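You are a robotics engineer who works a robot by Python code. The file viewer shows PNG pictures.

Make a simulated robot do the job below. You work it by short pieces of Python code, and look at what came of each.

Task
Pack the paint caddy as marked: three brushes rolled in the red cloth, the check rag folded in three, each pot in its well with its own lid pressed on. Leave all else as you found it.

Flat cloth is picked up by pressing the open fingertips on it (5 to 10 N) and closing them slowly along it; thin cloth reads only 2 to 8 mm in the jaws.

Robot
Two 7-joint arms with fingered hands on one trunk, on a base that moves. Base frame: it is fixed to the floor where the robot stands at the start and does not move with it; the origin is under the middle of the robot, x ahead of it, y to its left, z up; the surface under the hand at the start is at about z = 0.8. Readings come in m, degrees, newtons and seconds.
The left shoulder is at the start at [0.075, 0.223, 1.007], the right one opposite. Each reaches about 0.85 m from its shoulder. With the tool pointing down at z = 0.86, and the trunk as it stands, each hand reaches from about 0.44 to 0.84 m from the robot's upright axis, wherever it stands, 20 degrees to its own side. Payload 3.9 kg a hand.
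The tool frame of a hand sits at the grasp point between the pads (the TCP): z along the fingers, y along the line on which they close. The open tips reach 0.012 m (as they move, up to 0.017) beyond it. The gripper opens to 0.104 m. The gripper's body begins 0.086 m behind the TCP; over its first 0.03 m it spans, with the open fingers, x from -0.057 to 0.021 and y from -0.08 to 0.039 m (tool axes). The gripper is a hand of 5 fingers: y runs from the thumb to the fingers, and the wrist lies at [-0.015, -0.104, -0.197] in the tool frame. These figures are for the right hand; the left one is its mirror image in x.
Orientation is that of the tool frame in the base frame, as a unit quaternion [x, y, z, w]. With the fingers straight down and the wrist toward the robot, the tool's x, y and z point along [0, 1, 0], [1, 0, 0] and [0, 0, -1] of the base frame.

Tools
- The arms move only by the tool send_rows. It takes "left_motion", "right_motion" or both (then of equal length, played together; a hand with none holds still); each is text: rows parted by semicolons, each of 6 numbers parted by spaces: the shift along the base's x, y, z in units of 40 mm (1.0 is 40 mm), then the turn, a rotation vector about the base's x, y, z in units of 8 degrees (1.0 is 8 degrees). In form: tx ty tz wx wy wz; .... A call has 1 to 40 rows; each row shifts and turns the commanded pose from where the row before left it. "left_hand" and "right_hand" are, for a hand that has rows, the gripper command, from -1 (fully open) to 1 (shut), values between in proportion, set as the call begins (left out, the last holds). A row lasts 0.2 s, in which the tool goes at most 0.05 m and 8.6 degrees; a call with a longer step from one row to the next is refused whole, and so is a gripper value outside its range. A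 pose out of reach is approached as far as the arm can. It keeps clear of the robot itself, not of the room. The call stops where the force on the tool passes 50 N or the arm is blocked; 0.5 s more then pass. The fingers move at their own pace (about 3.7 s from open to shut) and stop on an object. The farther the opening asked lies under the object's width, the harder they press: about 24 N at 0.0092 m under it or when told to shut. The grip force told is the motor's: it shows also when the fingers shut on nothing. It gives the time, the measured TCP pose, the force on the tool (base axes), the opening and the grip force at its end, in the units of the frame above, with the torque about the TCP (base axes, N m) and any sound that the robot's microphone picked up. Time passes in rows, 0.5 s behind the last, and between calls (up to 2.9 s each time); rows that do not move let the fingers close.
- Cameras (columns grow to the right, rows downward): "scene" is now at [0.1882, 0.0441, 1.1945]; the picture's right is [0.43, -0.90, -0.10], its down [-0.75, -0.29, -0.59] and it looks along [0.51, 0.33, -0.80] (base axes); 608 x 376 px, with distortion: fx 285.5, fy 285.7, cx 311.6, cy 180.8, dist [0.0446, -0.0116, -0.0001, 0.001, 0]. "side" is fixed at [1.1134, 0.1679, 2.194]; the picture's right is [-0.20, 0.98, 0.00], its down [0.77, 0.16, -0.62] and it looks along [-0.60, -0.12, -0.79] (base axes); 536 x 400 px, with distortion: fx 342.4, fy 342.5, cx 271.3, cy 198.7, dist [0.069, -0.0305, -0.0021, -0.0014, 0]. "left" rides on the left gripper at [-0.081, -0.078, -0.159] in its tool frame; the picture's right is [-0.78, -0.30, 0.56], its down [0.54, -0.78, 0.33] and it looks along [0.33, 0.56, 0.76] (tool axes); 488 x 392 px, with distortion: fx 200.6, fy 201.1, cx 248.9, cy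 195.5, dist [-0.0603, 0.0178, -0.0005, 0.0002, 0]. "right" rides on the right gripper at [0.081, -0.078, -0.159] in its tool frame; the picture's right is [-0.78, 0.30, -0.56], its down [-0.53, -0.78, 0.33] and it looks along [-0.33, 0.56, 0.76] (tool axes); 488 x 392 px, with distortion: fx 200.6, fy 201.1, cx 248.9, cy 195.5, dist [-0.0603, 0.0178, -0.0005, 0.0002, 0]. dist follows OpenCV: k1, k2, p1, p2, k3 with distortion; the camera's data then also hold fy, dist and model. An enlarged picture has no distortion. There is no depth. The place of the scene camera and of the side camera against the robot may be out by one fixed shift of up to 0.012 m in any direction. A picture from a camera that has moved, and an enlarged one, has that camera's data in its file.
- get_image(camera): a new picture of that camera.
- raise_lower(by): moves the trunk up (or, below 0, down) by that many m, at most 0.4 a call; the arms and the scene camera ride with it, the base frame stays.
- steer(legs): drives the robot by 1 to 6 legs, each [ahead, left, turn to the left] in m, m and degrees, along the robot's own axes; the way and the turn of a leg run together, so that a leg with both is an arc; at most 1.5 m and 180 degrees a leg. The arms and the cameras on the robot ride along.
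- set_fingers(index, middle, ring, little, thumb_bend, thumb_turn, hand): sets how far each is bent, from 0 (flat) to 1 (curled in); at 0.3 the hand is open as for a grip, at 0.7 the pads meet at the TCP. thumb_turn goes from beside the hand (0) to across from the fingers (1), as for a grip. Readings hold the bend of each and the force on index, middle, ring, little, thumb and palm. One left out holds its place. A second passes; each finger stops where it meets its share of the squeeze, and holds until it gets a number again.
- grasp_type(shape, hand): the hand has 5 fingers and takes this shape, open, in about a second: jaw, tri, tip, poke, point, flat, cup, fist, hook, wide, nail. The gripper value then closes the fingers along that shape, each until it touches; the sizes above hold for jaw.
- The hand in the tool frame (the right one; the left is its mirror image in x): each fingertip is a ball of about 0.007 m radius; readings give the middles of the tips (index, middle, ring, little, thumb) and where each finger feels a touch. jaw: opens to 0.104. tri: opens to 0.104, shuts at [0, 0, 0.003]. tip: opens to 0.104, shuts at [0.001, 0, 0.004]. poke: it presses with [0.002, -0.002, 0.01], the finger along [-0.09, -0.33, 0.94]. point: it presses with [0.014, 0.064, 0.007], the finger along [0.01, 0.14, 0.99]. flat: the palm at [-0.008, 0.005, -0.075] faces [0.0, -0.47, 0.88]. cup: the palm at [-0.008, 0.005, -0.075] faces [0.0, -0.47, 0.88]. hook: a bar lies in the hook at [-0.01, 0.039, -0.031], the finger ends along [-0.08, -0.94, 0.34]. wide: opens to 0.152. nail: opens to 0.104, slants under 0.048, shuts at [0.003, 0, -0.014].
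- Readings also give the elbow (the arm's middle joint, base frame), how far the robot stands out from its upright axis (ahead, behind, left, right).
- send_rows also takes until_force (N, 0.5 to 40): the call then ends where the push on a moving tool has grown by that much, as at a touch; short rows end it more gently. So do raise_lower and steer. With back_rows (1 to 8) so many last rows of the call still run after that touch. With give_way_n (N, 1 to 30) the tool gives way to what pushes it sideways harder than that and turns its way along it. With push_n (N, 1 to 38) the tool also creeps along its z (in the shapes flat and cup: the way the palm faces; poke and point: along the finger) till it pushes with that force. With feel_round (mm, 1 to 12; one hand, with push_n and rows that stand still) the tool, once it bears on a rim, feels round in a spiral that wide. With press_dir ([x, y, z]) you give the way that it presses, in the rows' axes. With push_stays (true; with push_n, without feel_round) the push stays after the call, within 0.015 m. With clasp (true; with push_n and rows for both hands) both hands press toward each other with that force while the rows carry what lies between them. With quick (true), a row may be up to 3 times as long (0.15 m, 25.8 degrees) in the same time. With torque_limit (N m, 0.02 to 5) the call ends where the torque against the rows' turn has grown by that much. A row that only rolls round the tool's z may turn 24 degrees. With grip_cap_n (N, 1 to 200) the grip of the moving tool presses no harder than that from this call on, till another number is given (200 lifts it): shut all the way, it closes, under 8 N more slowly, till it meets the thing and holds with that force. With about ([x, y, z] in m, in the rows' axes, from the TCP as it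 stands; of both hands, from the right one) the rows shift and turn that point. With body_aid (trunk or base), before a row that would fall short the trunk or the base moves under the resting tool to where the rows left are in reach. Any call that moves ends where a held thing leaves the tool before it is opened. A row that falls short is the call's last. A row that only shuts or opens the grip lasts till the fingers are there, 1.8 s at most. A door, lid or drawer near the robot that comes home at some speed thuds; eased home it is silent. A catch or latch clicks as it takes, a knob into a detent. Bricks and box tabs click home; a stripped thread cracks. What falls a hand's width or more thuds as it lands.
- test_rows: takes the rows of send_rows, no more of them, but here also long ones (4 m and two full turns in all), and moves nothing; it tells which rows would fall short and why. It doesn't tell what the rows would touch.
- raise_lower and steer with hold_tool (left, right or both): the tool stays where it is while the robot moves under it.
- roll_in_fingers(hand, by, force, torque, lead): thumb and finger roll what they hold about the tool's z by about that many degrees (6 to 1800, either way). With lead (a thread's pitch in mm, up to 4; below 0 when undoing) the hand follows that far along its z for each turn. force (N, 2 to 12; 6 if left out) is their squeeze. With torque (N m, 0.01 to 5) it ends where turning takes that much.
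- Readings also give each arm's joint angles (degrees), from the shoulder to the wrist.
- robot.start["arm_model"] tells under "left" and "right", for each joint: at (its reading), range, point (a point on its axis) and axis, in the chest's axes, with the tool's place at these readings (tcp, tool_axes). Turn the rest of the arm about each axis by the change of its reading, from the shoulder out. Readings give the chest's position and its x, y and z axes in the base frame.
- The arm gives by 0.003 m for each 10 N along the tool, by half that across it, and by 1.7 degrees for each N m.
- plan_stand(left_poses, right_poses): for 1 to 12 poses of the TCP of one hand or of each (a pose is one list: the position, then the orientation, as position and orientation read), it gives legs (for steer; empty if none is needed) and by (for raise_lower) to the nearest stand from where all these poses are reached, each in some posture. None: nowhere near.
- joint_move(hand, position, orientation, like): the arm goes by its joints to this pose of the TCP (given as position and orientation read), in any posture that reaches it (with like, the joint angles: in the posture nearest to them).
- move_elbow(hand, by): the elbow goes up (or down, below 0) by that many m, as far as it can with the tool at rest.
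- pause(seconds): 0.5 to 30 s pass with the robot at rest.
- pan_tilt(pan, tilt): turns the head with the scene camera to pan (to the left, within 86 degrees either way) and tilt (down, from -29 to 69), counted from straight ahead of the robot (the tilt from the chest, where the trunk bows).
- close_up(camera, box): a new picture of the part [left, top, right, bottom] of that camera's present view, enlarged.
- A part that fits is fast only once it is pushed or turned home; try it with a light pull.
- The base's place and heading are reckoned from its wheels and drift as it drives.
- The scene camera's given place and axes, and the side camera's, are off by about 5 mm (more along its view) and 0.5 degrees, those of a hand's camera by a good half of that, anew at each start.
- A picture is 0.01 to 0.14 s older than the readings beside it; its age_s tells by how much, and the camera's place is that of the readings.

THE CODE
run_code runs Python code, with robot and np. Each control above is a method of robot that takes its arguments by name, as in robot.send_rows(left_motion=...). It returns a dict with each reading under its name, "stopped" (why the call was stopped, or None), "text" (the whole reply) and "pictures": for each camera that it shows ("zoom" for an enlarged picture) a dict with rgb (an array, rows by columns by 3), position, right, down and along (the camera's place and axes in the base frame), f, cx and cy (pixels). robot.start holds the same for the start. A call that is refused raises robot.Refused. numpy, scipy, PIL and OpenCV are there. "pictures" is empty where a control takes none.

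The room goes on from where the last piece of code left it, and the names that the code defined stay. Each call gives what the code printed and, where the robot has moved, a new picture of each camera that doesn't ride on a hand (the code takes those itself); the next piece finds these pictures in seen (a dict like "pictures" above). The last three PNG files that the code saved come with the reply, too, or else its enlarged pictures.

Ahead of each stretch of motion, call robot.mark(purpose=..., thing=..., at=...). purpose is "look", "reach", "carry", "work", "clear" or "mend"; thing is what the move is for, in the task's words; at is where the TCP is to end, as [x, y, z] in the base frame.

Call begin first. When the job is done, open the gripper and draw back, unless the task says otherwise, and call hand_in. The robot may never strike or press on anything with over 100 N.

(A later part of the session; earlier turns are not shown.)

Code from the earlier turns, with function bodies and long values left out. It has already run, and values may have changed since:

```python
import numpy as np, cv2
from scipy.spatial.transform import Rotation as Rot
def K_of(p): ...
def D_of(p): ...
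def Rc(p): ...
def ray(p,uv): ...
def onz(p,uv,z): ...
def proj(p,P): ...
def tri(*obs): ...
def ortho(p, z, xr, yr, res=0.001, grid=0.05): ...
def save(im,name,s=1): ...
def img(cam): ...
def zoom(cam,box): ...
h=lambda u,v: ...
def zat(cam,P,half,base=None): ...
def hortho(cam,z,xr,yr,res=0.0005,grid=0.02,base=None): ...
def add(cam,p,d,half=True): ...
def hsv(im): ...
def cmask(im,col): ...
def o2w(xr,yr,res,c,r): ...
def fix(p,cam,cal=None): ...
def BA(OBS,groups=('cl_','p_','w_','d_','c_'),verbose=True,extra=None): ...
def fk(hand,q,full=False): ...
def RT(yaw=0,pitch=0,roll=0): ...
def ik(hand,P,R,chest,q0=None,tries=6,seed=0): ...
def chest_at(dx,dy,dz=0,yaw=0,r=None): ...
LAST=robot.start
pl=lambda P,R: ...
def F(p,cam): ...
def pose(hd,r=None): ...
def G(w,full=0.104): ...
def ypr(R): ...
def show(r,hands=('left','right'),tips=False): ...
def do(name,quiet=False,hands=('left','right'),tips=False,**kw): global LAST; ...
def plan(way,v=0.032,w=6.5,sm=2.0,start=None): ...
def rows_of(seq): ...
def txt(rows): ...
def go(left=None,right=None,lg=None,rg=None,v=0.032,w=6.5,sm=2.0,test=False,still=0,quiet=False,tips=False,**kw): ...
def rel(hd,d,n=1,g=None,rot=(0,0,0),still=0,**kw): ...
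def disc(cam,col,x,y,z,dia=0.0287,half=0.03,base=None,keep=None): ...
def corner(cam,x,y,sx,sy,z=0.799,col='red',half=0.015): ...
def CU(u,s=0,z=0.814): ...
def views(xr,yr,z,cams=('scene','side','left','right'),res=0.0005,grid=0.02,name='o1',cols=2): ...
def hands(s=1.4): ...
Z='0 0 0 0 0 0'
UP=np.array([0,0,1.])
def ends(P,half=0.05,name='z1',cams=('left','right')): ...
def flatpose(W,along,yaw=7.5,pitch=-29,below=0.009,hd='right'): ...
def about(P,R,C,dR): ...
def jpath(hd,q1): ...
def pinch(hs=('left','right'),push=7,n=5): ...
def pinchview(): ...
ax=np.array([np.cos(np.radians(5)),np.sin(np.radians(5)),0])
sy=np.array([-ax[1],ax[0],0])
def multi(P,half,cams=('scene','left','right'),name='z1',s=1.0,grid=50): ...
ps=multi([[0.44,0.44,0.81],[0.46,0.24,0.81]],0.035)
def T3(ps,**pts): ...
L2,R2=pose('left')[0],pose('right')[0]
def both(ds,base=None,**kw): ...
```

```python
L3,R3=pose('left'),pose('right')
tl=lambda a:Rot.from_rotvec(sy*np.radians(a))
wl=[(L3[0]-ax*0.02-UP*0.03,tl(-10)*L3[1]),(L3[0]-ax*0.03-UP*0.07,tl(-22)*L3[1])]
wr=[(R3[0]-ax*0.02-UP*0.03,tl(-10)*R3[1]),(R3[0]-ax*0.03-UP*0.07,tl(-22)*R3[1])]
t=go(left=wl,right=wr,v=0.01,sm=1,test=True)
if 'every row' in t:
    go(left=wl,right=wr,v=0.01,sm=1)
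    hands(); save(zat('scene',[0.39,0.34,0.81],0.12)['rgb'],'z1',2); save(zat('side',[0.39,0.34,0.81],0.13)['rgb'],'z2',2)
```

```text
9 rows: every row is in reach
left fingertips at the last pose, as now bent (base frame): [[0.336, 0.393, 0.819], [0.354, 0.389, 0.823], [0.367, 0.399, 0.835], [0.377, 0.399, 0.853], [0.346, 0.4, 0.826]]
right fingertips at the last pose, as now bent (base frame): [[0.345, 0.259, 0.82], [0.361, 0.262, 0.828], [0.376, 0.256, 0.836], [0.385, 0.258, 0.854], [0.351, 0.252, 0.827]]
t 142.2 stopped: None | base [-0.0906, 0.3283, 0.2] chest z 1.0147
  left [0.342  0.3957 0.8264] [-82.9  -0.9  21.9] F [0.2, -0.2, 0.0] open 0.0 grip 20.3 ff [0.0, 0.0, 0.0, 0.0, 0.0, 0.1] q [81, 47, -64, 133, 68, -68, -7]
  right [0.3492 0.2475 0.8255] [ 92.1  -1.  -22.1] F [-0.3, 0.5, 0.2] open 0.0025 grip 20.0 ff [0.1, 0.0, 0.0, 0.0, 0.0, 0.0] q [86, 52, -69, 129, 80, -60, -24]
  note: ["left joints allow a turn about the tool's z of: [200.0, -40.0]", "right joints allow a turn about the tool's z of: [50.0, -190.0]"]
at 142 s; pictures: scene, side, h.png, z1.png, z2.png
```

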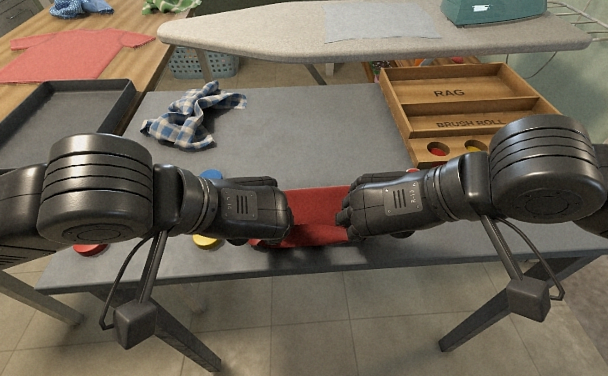

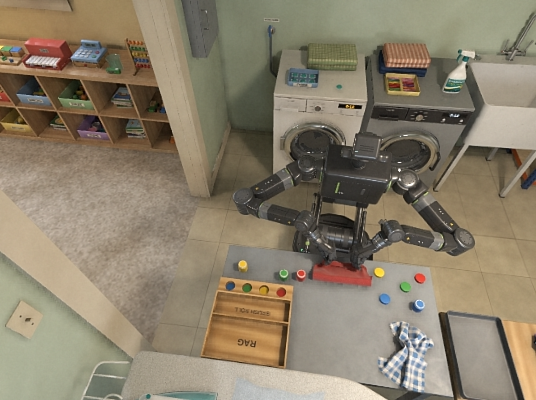

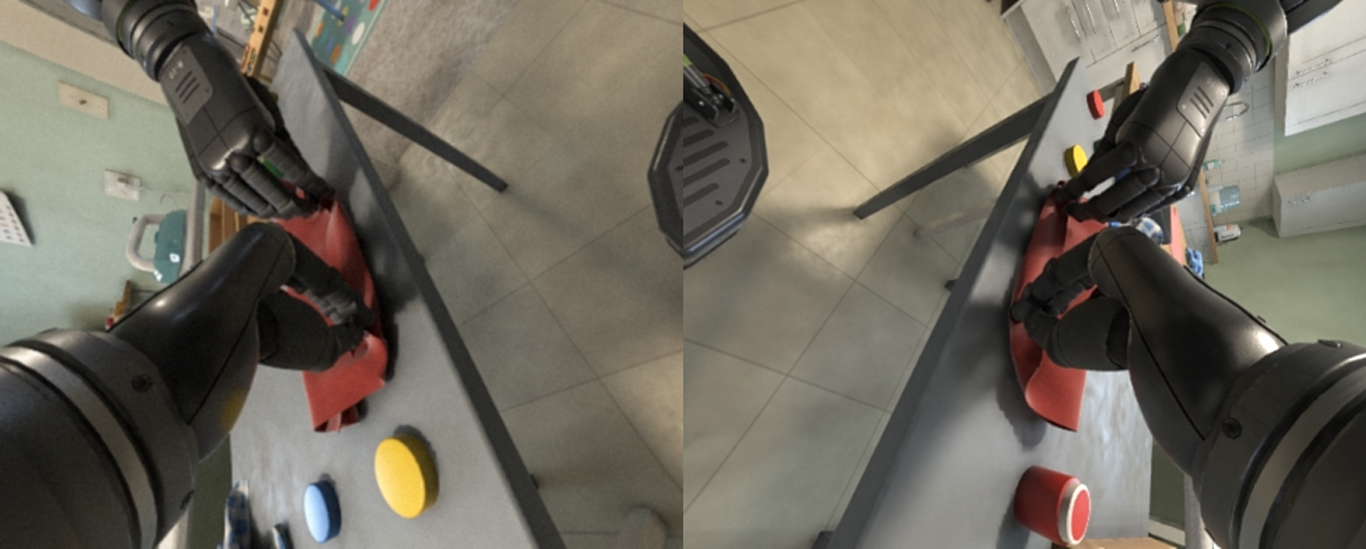

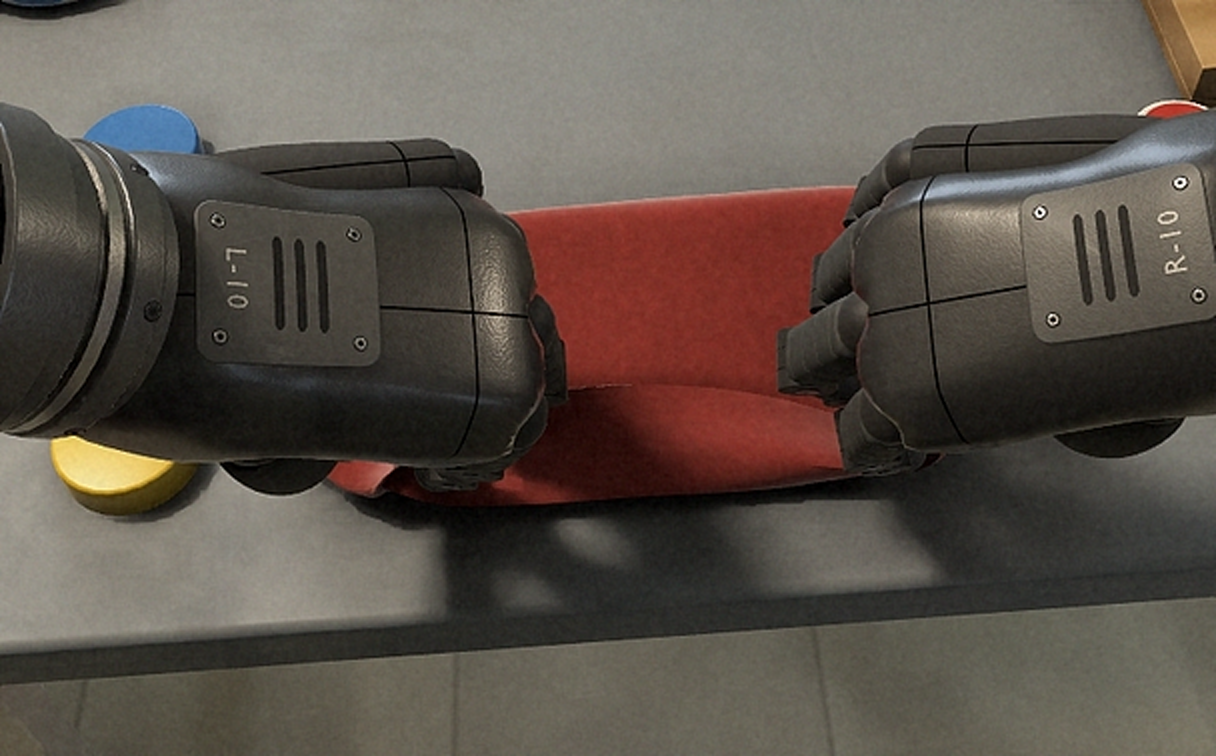

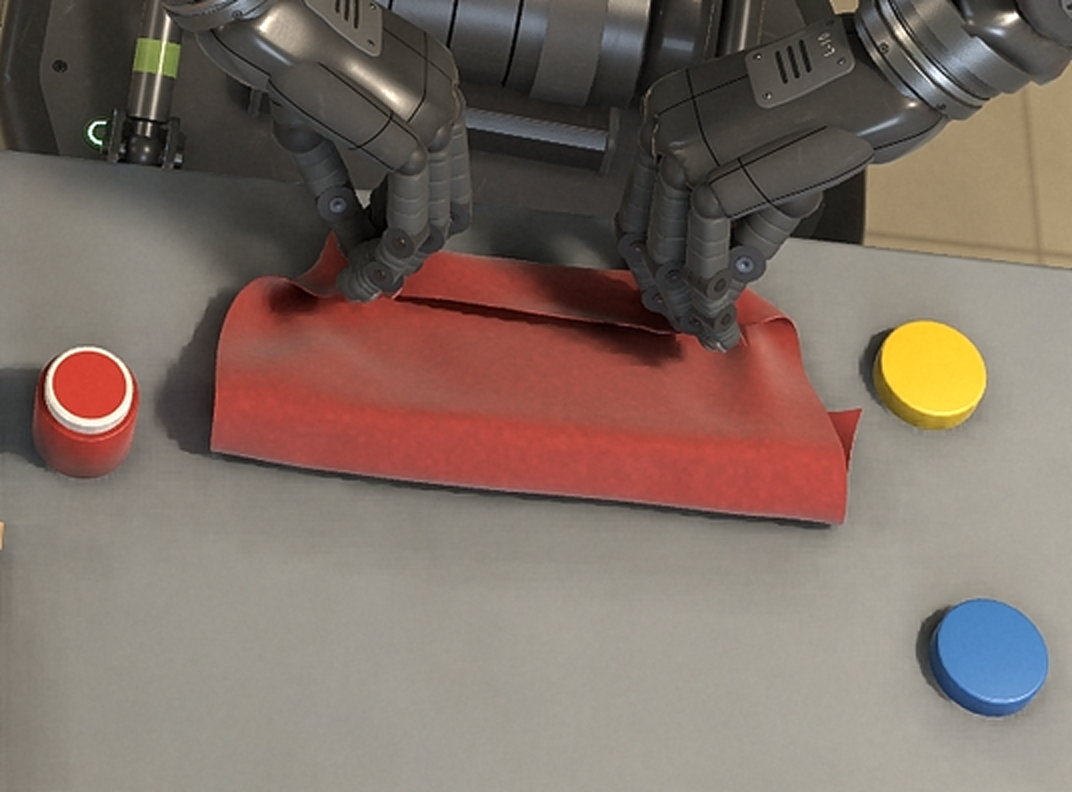

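```python
robot.mark(purpose='clear',thing='red cloth',at=[0.38,0.24,0.89])
L4,R4=pose('left'),pose('right')
go(left=[(L4[0]+UP*0.001,None)],right=[(R4[0]+UP*0.001,None)],lg=G(0.026),rg=G(0.026),sm=1,still=3,quiet=True)
go(left=[(L4[0]-ax*0.012+UP*0.018,None),(L4[0]+[0.0,0.02,0.06],None),((0.45,0.55,0.90),RT(-55))],right=[(R4[0]-ax*0.012+UP*0.018,None),(R4[0]+[0.0,-0.01,0.06],None),((0.40,0.22,0.90),RT(45,-8))],v=[0.008,0.02,0.032])
hands(); views((0.28,0.50),(0.17,0.50),0.81,res=0.0005)
save(zat('scene',[0.39,0.34,0.81],0.12)['rgb'],'z1',2)
```

```text
t 147.4 stopped: None | base [-0.0906, 0.3283, 0.2] chest z 1.0138
  left [0.4503 0.55   0.9004] [-55.1   0.3   0.1] F [0.0, 0.0, -0.2] open 0.0265 grip 0.1 ff [0.0, 0.1, 0.0, 0.1, 0.0, 0.1] q [90, 55, -55, 100, 94, -79, -12]
  right [0.4011 0.2211 0.901 ] [44.8 -8.2  0. ] F [-0.4, -0.4, 0.1] open 0.0263 grip 0.0 ff [0.0, 0.0, 0.1, 0.0, 0.0, 0.1] q [95, 52, -64, 122, 77, -68, 26]
  note: ["left joints allow a turn about the tool's z of: [140.0, -200.0]", "right joints allow a turn about the tool's z of: [170.0, -190.0]"]
at 147 s; pictures: scene, side, h.png, o1.png, z1.png
```

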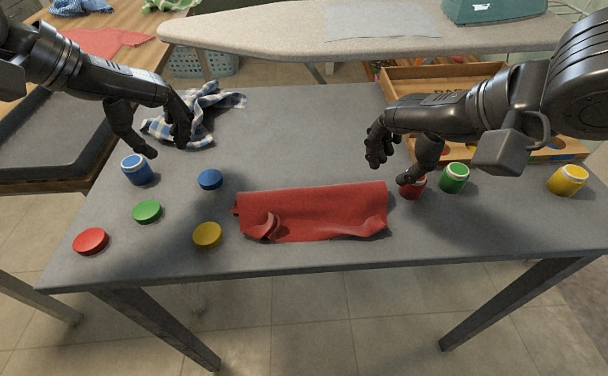

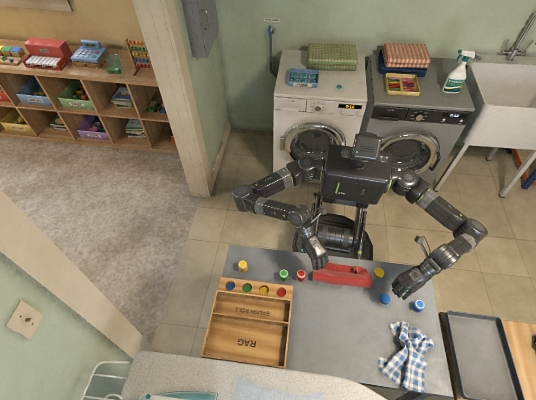

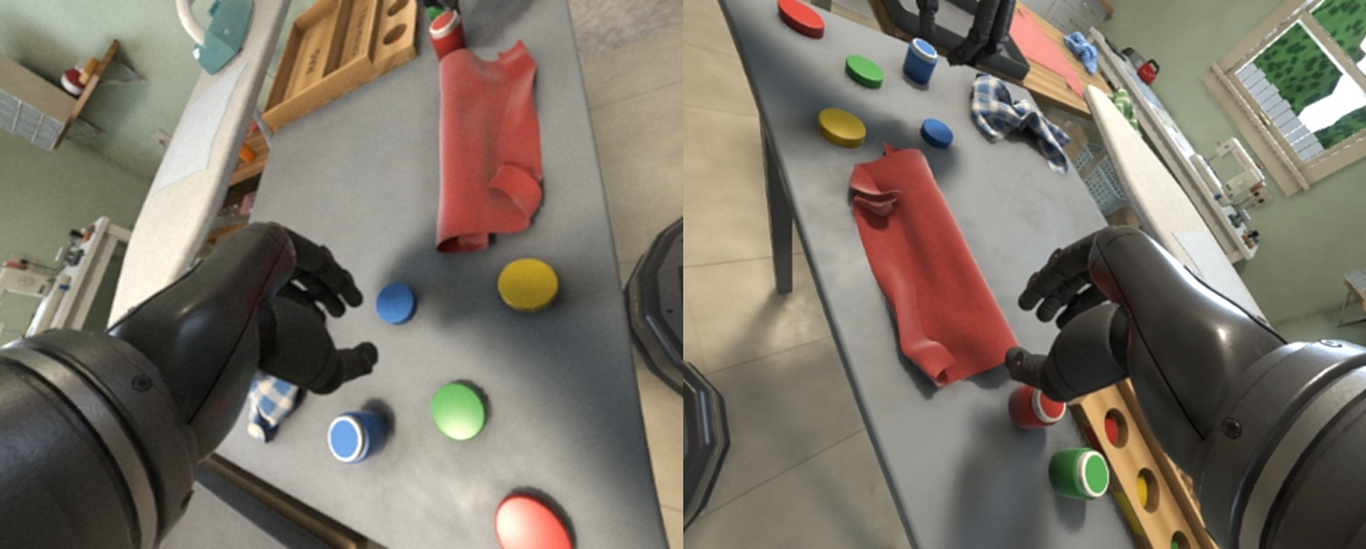

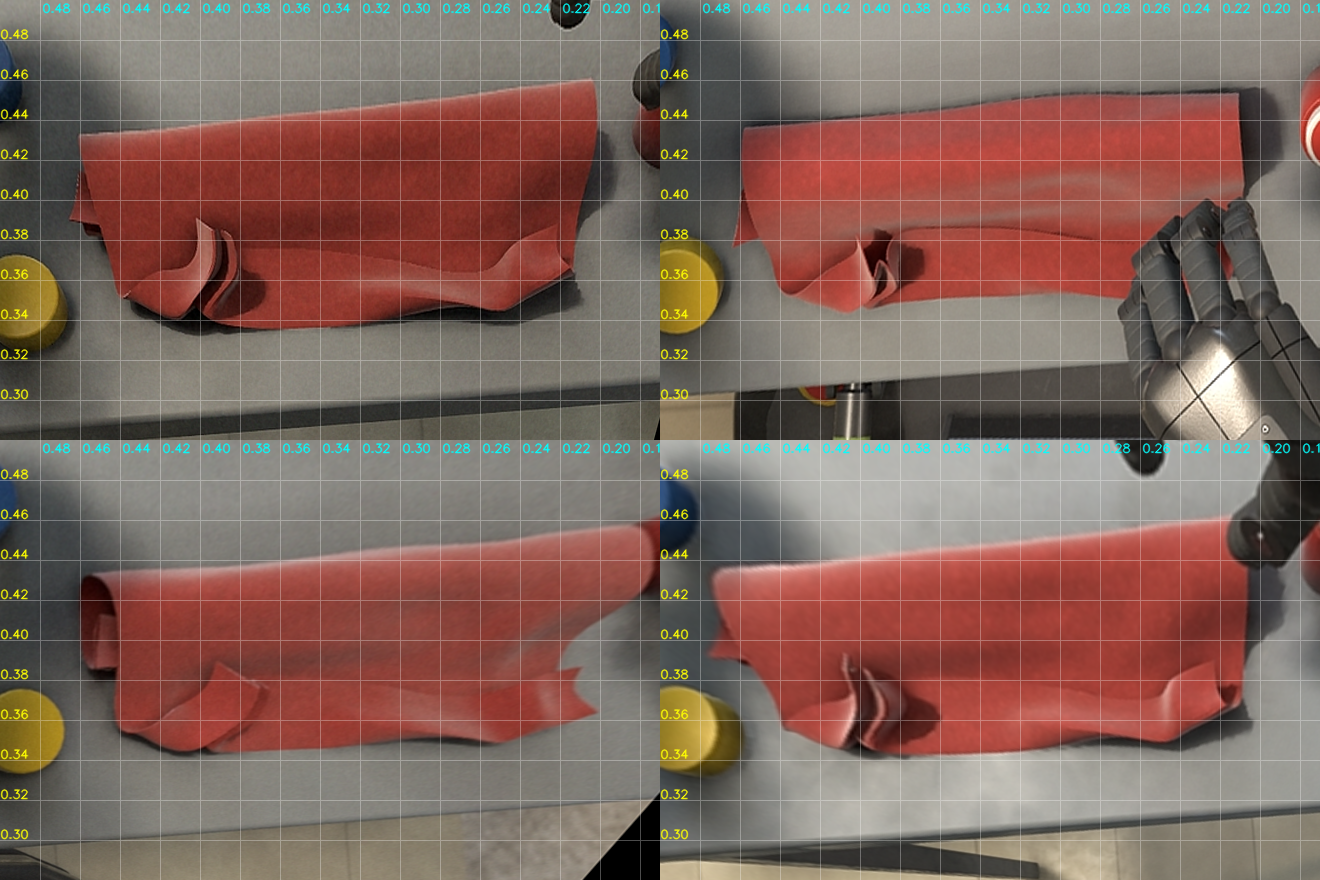

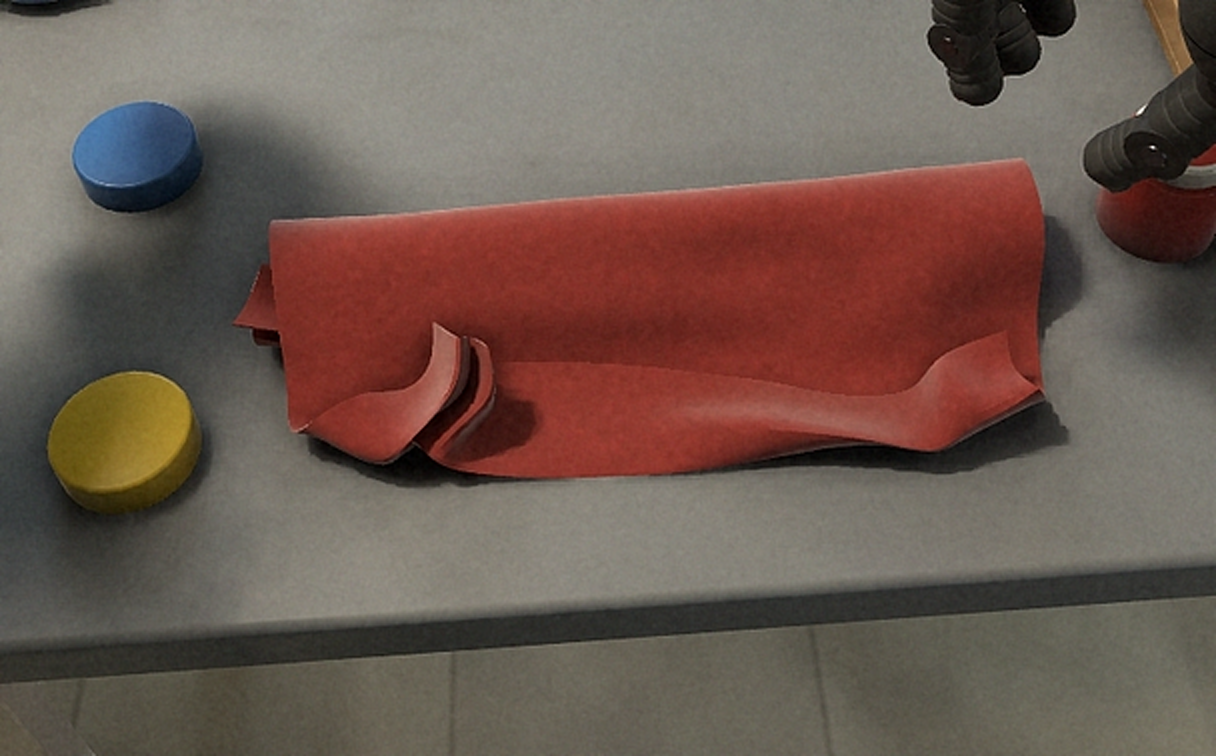

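```python
def bright(p,s=2,g=0.6):
    im=cv2.resize(p['rgb'],None,fx=s,fy=s,interpolation=cv2.INTER_CUBIC); return (255*(im/255.)**g).astype(np.uint8)
save(bright(zat('left',[0.405,0.45,0.81],0.04)),'z1')
save(bright(zat('side',[0.40,0.335,0.81],0.12)),'z2')
save(bright(zat('right',[0.40,0.33,0.81],0.10)),'z3')
```

```text
at 147 s; pictures: z1.png, z2.png, z3.png
```

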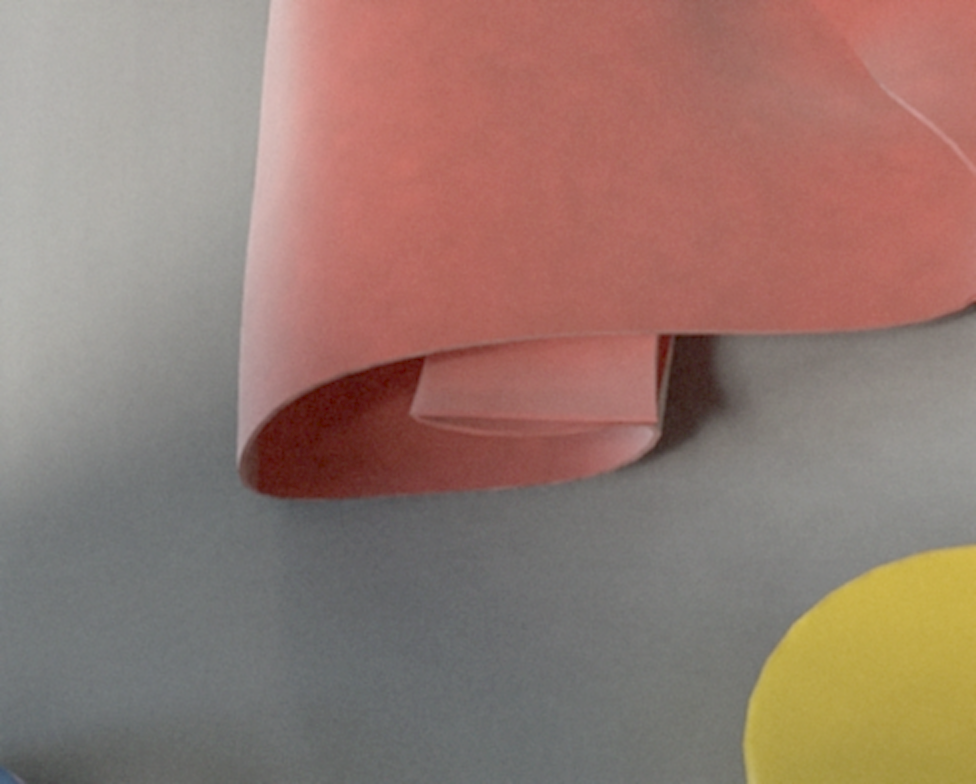

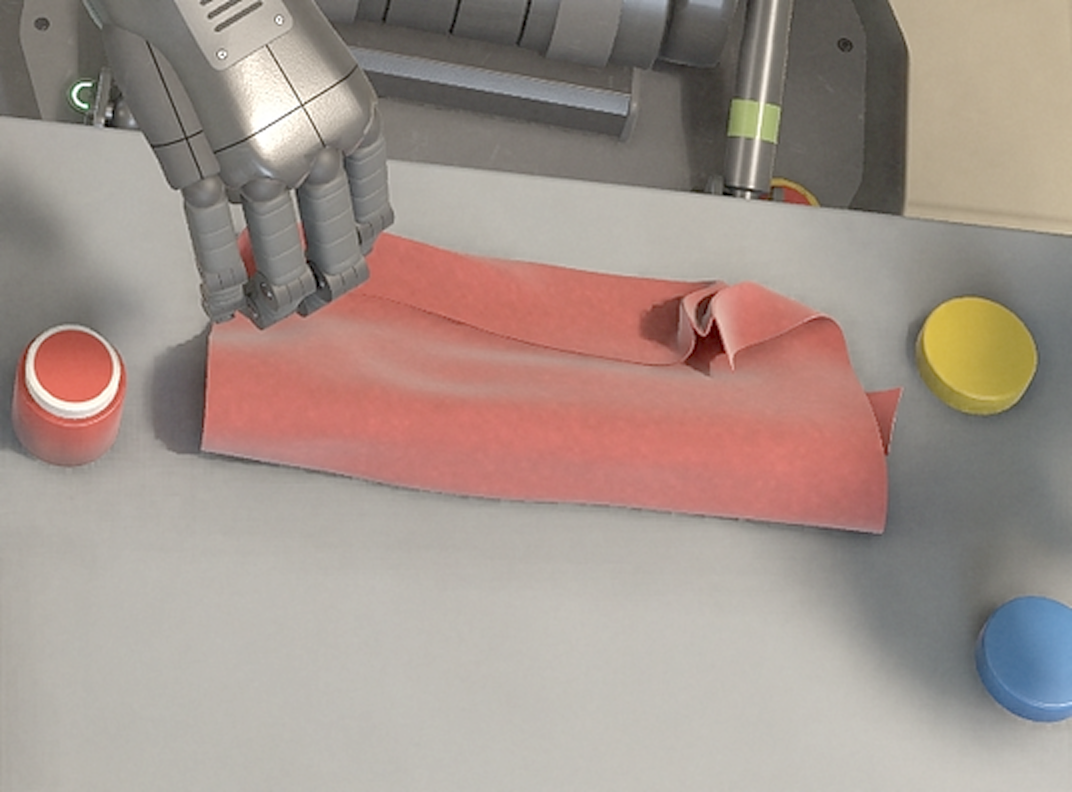

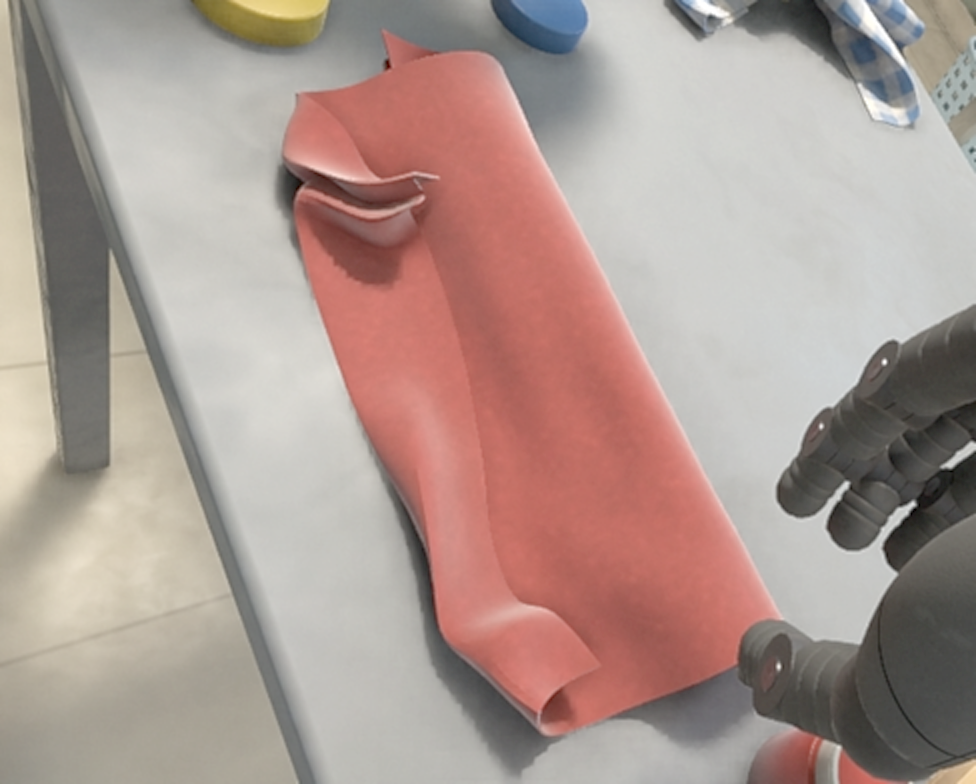

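```python
robot.mark(purpose='mend',thing='folded hem of the red cloth',at=[0.383,0.341,0.812])
go(right=[((0.378,0.335,0.86),RT(5,-6)),((0.380,0.341,0.835),None),((0.381,0.341,0.82),None)],rg=G(0.005),v=[0.03,0.012,0.008])
rel('right',(0.002,0,-0.009),n=4,until_force=3,tips=True)
save(bright(zat('right',[0.385,0.34,0.805],0.06),g=0.8),'z1'); save(bright(zat('left',[0.385,0.34,0.805],0.07),g=0.8),'z2')
```

```text
t 150.9 stopped: None | base [-0.0906, 0.3283, 0.2] chest z 1.0136
  right [0.381  0.3409 0.8201] [ 5.1 -5.9 -0.3] F [-0.4, -0.2, 0.7] open 0.0041 grip 0.1 ff [0.0, 0.1, 0.0, 0.0, 0.1, 0.0] q [95, 19, -82, 122, 43, -101, 89]
  note: ["right joints allow a turn about the tool's z of: [100.0, -250.0]"]
t 152.1 stopped: stopped in row 3 (right hand): the force on the tool changed by as much as was asked; the commanded pose now lies on the row's line, as far along as the tool got | base [-0.0906, 0.3283, 0.2] chest z 1.0136
  right [0.3813 0.3406 0.8184] [ 5.1 -5.9 -0.3] F [-0.6, -0.2, 1.3] open 0.0048 grip 0.0 ff [0.0, 0.0, 0.0, 0.0, 0.0, 0.0] q [95, 19, -82, 122, 42, -101, 89]
    tips [[0.0064, 0.0098, 0.0041], [-0.0106, 0.009, 0.0034], [-0.0276, 0.0099, 0.0014], [-0.0417, 0.0132, -0.0128], [0.0001, -0.0113, 0.0033]] [0.68, 0.69, 0.68, 0.68, 0.68, 1.0]
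  note: ["right joints allow a turn about the tool's z of: [100.0, -250.0]", "stopped in row 3 (right hand): the force on the tool changed by as much as was asked; the commanded pose now lies on the row's line, as far along as the tool got"]
at 152 s; pictures: scene, side, z1.png, z2.png
```

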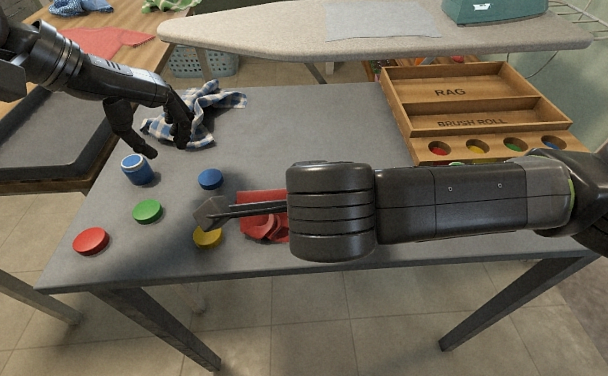

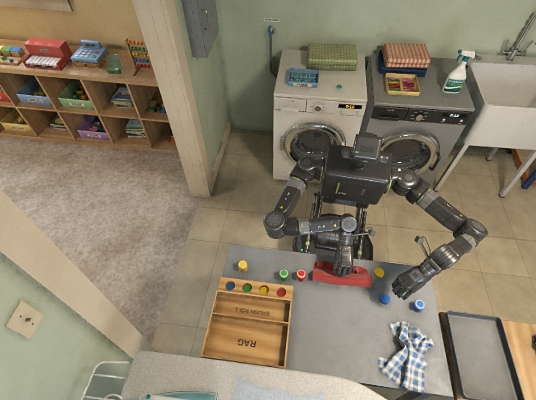

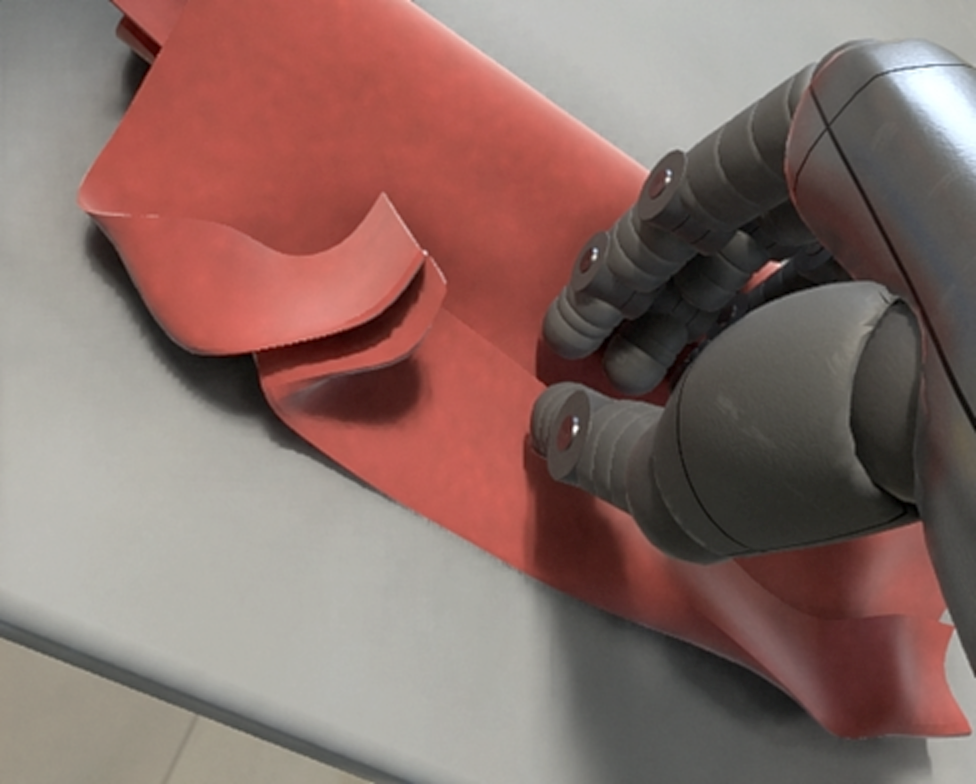

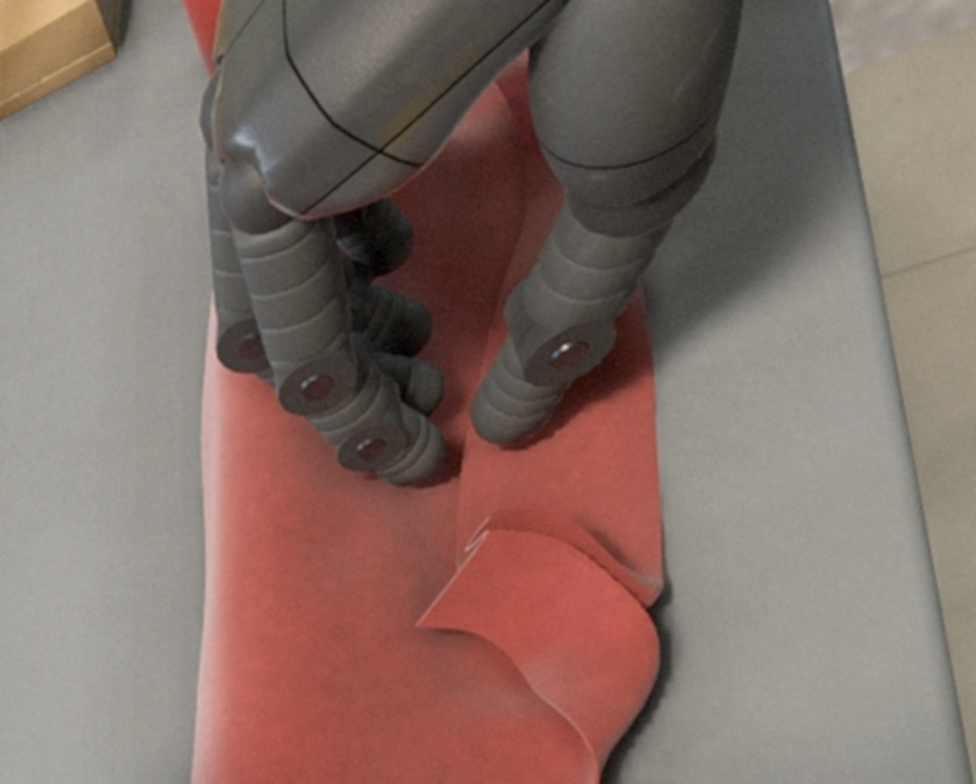

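```python
go(right=[((0.3825,0.341,0.8145),RT(5,-11))],v=0.002,w=2,sm=1,quiet=True)
r=do('send_rows',right_motion=';'.join([Z]*3),push_n=4,hands=['right']); print(r['right_wrist_torque'])
rel('right',ax*0.02,n=7,g=G(0.045),rot=sy*7,push_n=4,tips=True); print(LAST['right_wrist_torque'])
save(bright(zat('right',[0.395,0.34,0.805],0.08),g=0.8),'z1'); save(bright(zat('left',[0.395,0.34,0.805],0.09),g=0.8),'z2')
```

```text
t 154.1 stopped: None | base [-0.0906, 0.3283, 0.2] chest z 1.0137
  right [0.3822 0.3405 0.8152] [  5.1 -11.   -0.2] F [-1.0, -0.3, 3.7] open 0.0048 grip 0.0 ff [0.0, 0.0, 0.0, 0.0, 0.0, 0.1] q [94, 19, -85, 124, 36, -102, 91]
  note: ["right joints allow a turn about the tool's z of: [80.0, -250.0]"]
[0.0, -0.05, 0.0]
t 156.2 stopped: None | base [-0.0906, 0.3283, 0.2] chest z 1.0137
  right [0.4021 0.3422 0.814 ] [ 5.  -4.1 -0. ] F [-0.9, -0.1, 1.9] open 0.026 grip 2.2 ff [0.0, 0.0, 0.0, 0.1, 0.0, 0.0] q [94, 19, -81, 117, 43, -98, 85]
    tips [[0.0057, 0.0177, 0.0031], [-0.0118, 0.02, 0.0035], [-0.0282, 0.0167, 0.0007], [-0.0434, 0.0199, -0.0122], [-0.0002, -0.0137, 0.0008]] [0.62, 0.6, 0.62, 0.62, 0.62, 1.0]
  note: ["right joints allow a turn about the tool's z of: [110.0, -240.0]"]
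[0.0, -0.1, -0.01]
at 157 s; pictures: scene, side, z1.png, z2.png
```

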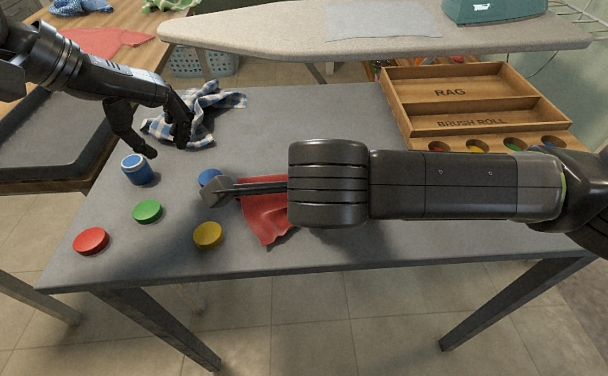

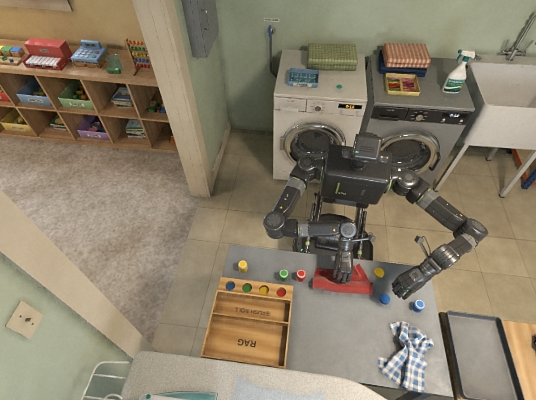

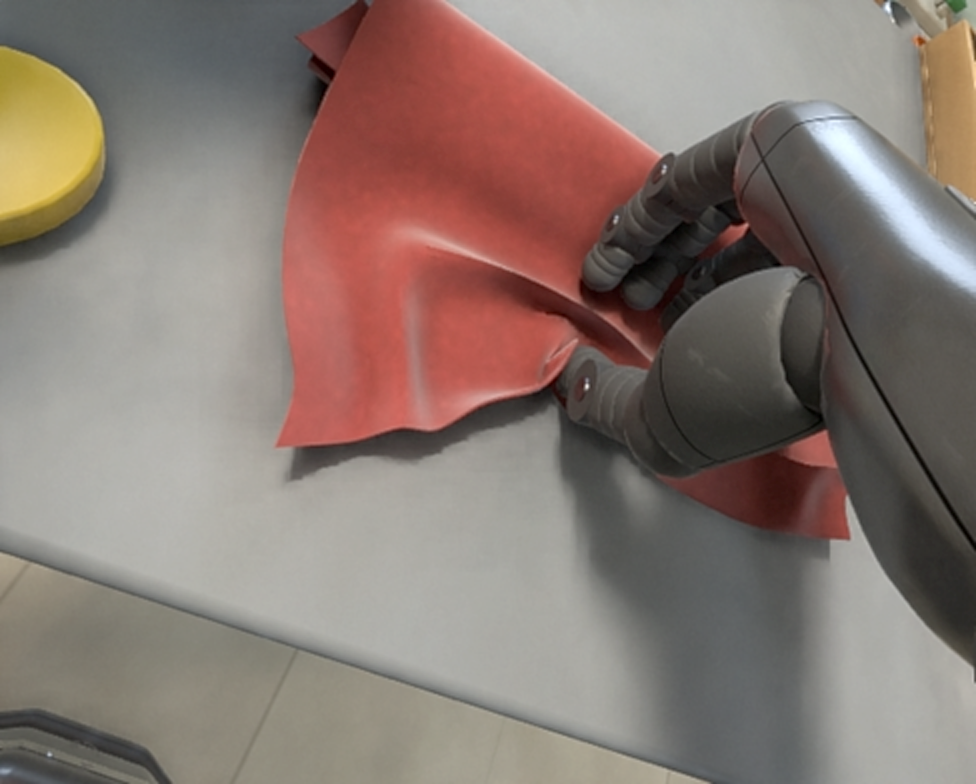

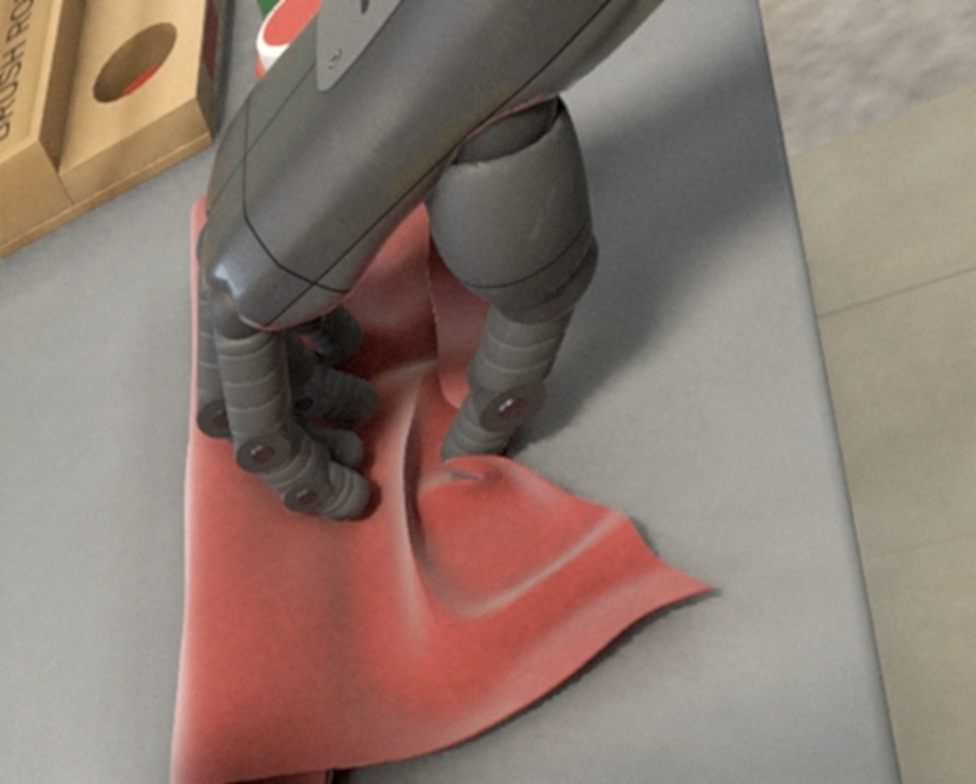

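```python
rel('right',ax*0.006,n=7,g=G(0.07),rot=sy*2,push_n=3,still=1,tips=True); print(LAST['right_wrist_torque'])
save(bright(zat('right',[0.395,0.33,0.805],0.09),g=0.8),'z1'); save(bright(zat('left',[0.395,0.33,0.805],0.1),g=0.8),'z2'); save(bright(zat('side',[0.41,0.335,0.81],0.12),g=0.8),'z3')
```

```text
t 158.9 stopped: None | base [-0.0906, 0.3283, 0.2] chest z 1.0136
  right [0.4086 0.3425 0.8128] [ 5.1 -2.  -0. ] F [-0.6, -0.1, 1.8] open 0.0589 grip 1.1 ff [0.0, 0.0, 0.0, 0.0, 1.0, 0.0] q [94, 19, -80, 114, 45, -97, 83]
    tips [[0.0061, 0.0369, 0.0041], [-0.0115, 0.0368, 0.004], [-0.0279, 0.0329, -0.0002], [-0.0425, 0.0342, -0.0122], [0.0001, -0.0375, 0.0029]] [0.47, 0.47, 0.51, 0.51, 0.48, 0.99]
  note: ["right joints allow a turn about the tool's z of: [100.0, -230.0]"]
[0.0, 0.0, -0.01]
at 159 s; pictures: scene, side, z1.png, z2.png, z3.png
```

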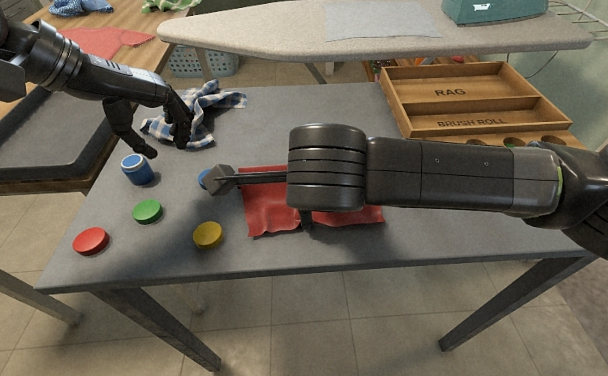

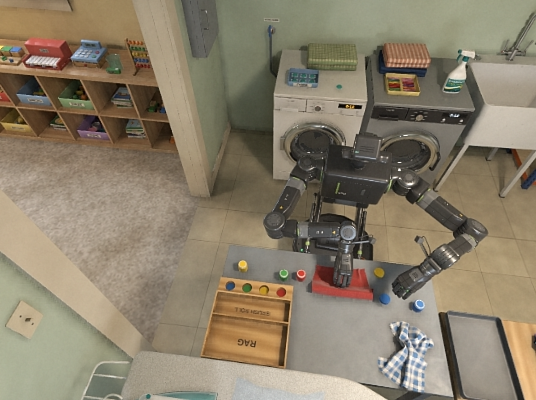

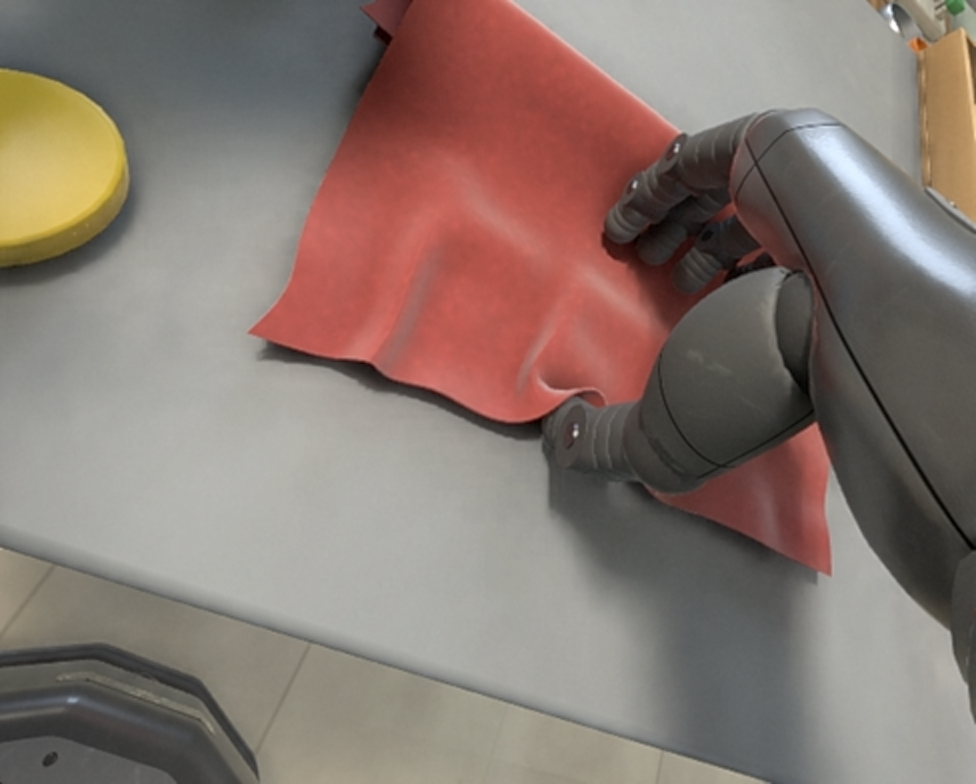

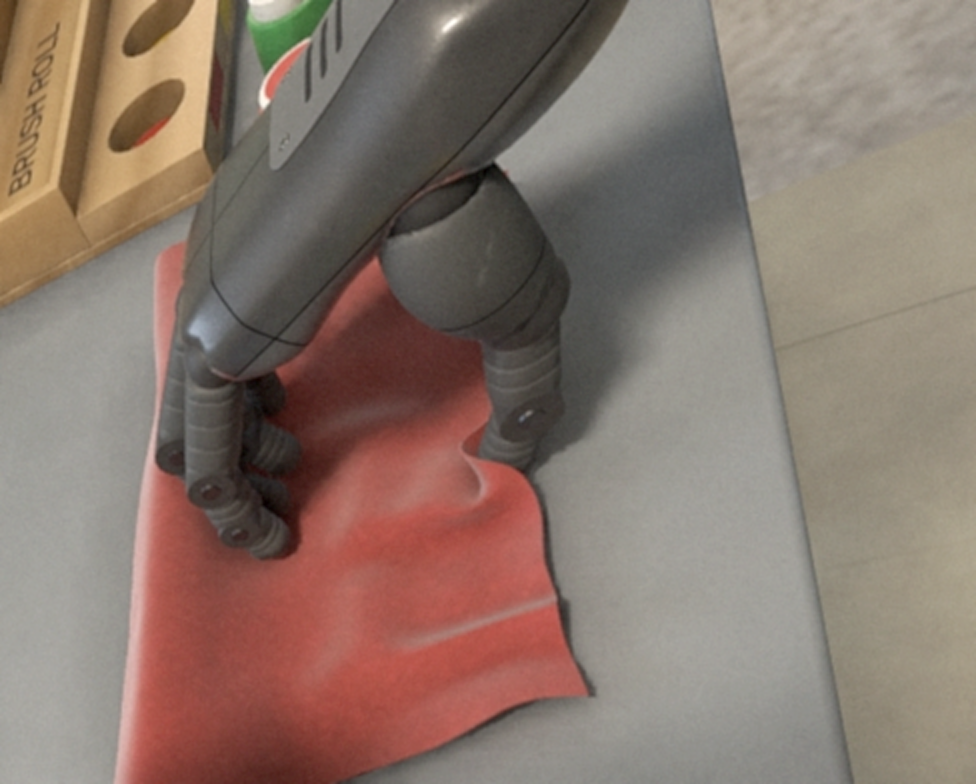

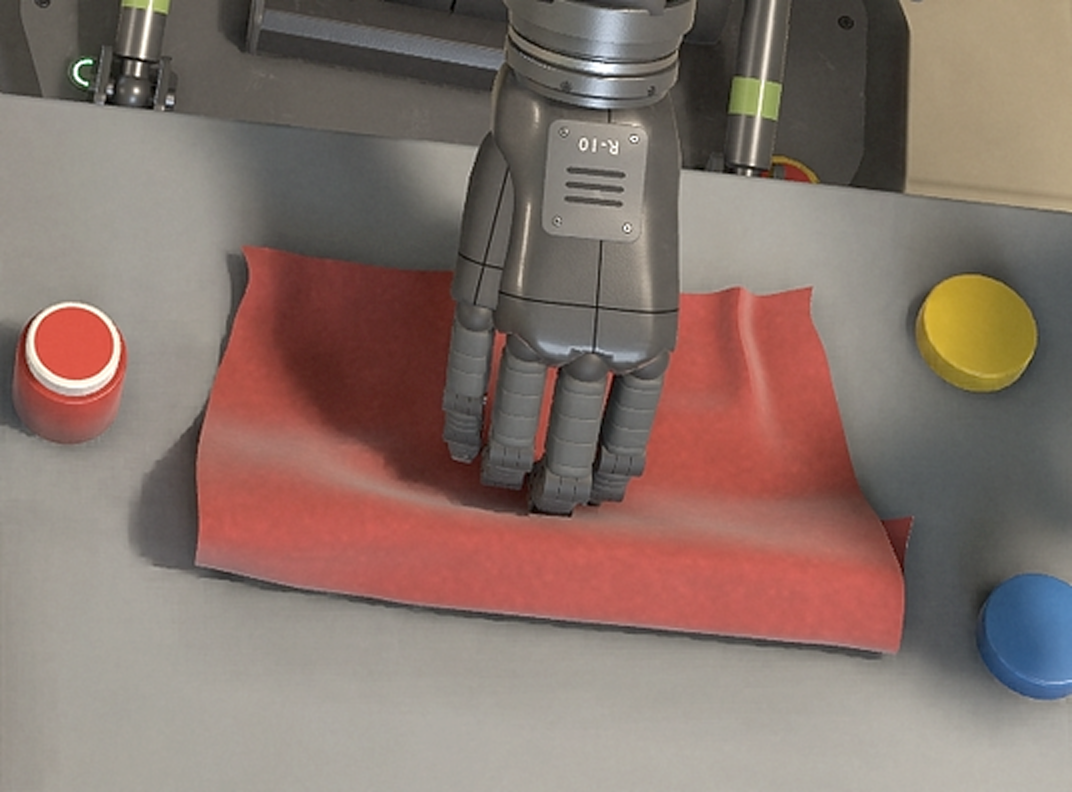

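```python
robot.mark(purpose='reach',thing='brush roll',at=[0.42,0.35,0.77])
P,R=pose('right')
go(right=[(P-ax*0.002+UP*0.035,None),(P+UP*0.05,RT(5,-12))],v=0.012,quiet=True)
do('grasp_type',shape='flat',hand='right',quiet=True)
views((0.33,0.55),(0.17,0.50),0.812,res=0.0005)
save(bright(zat('left',[0.47,0.455,0.81],0.04)),'z1')
```

```text
at 162 s; pictures: scene, side, o1.png, z1.png
```

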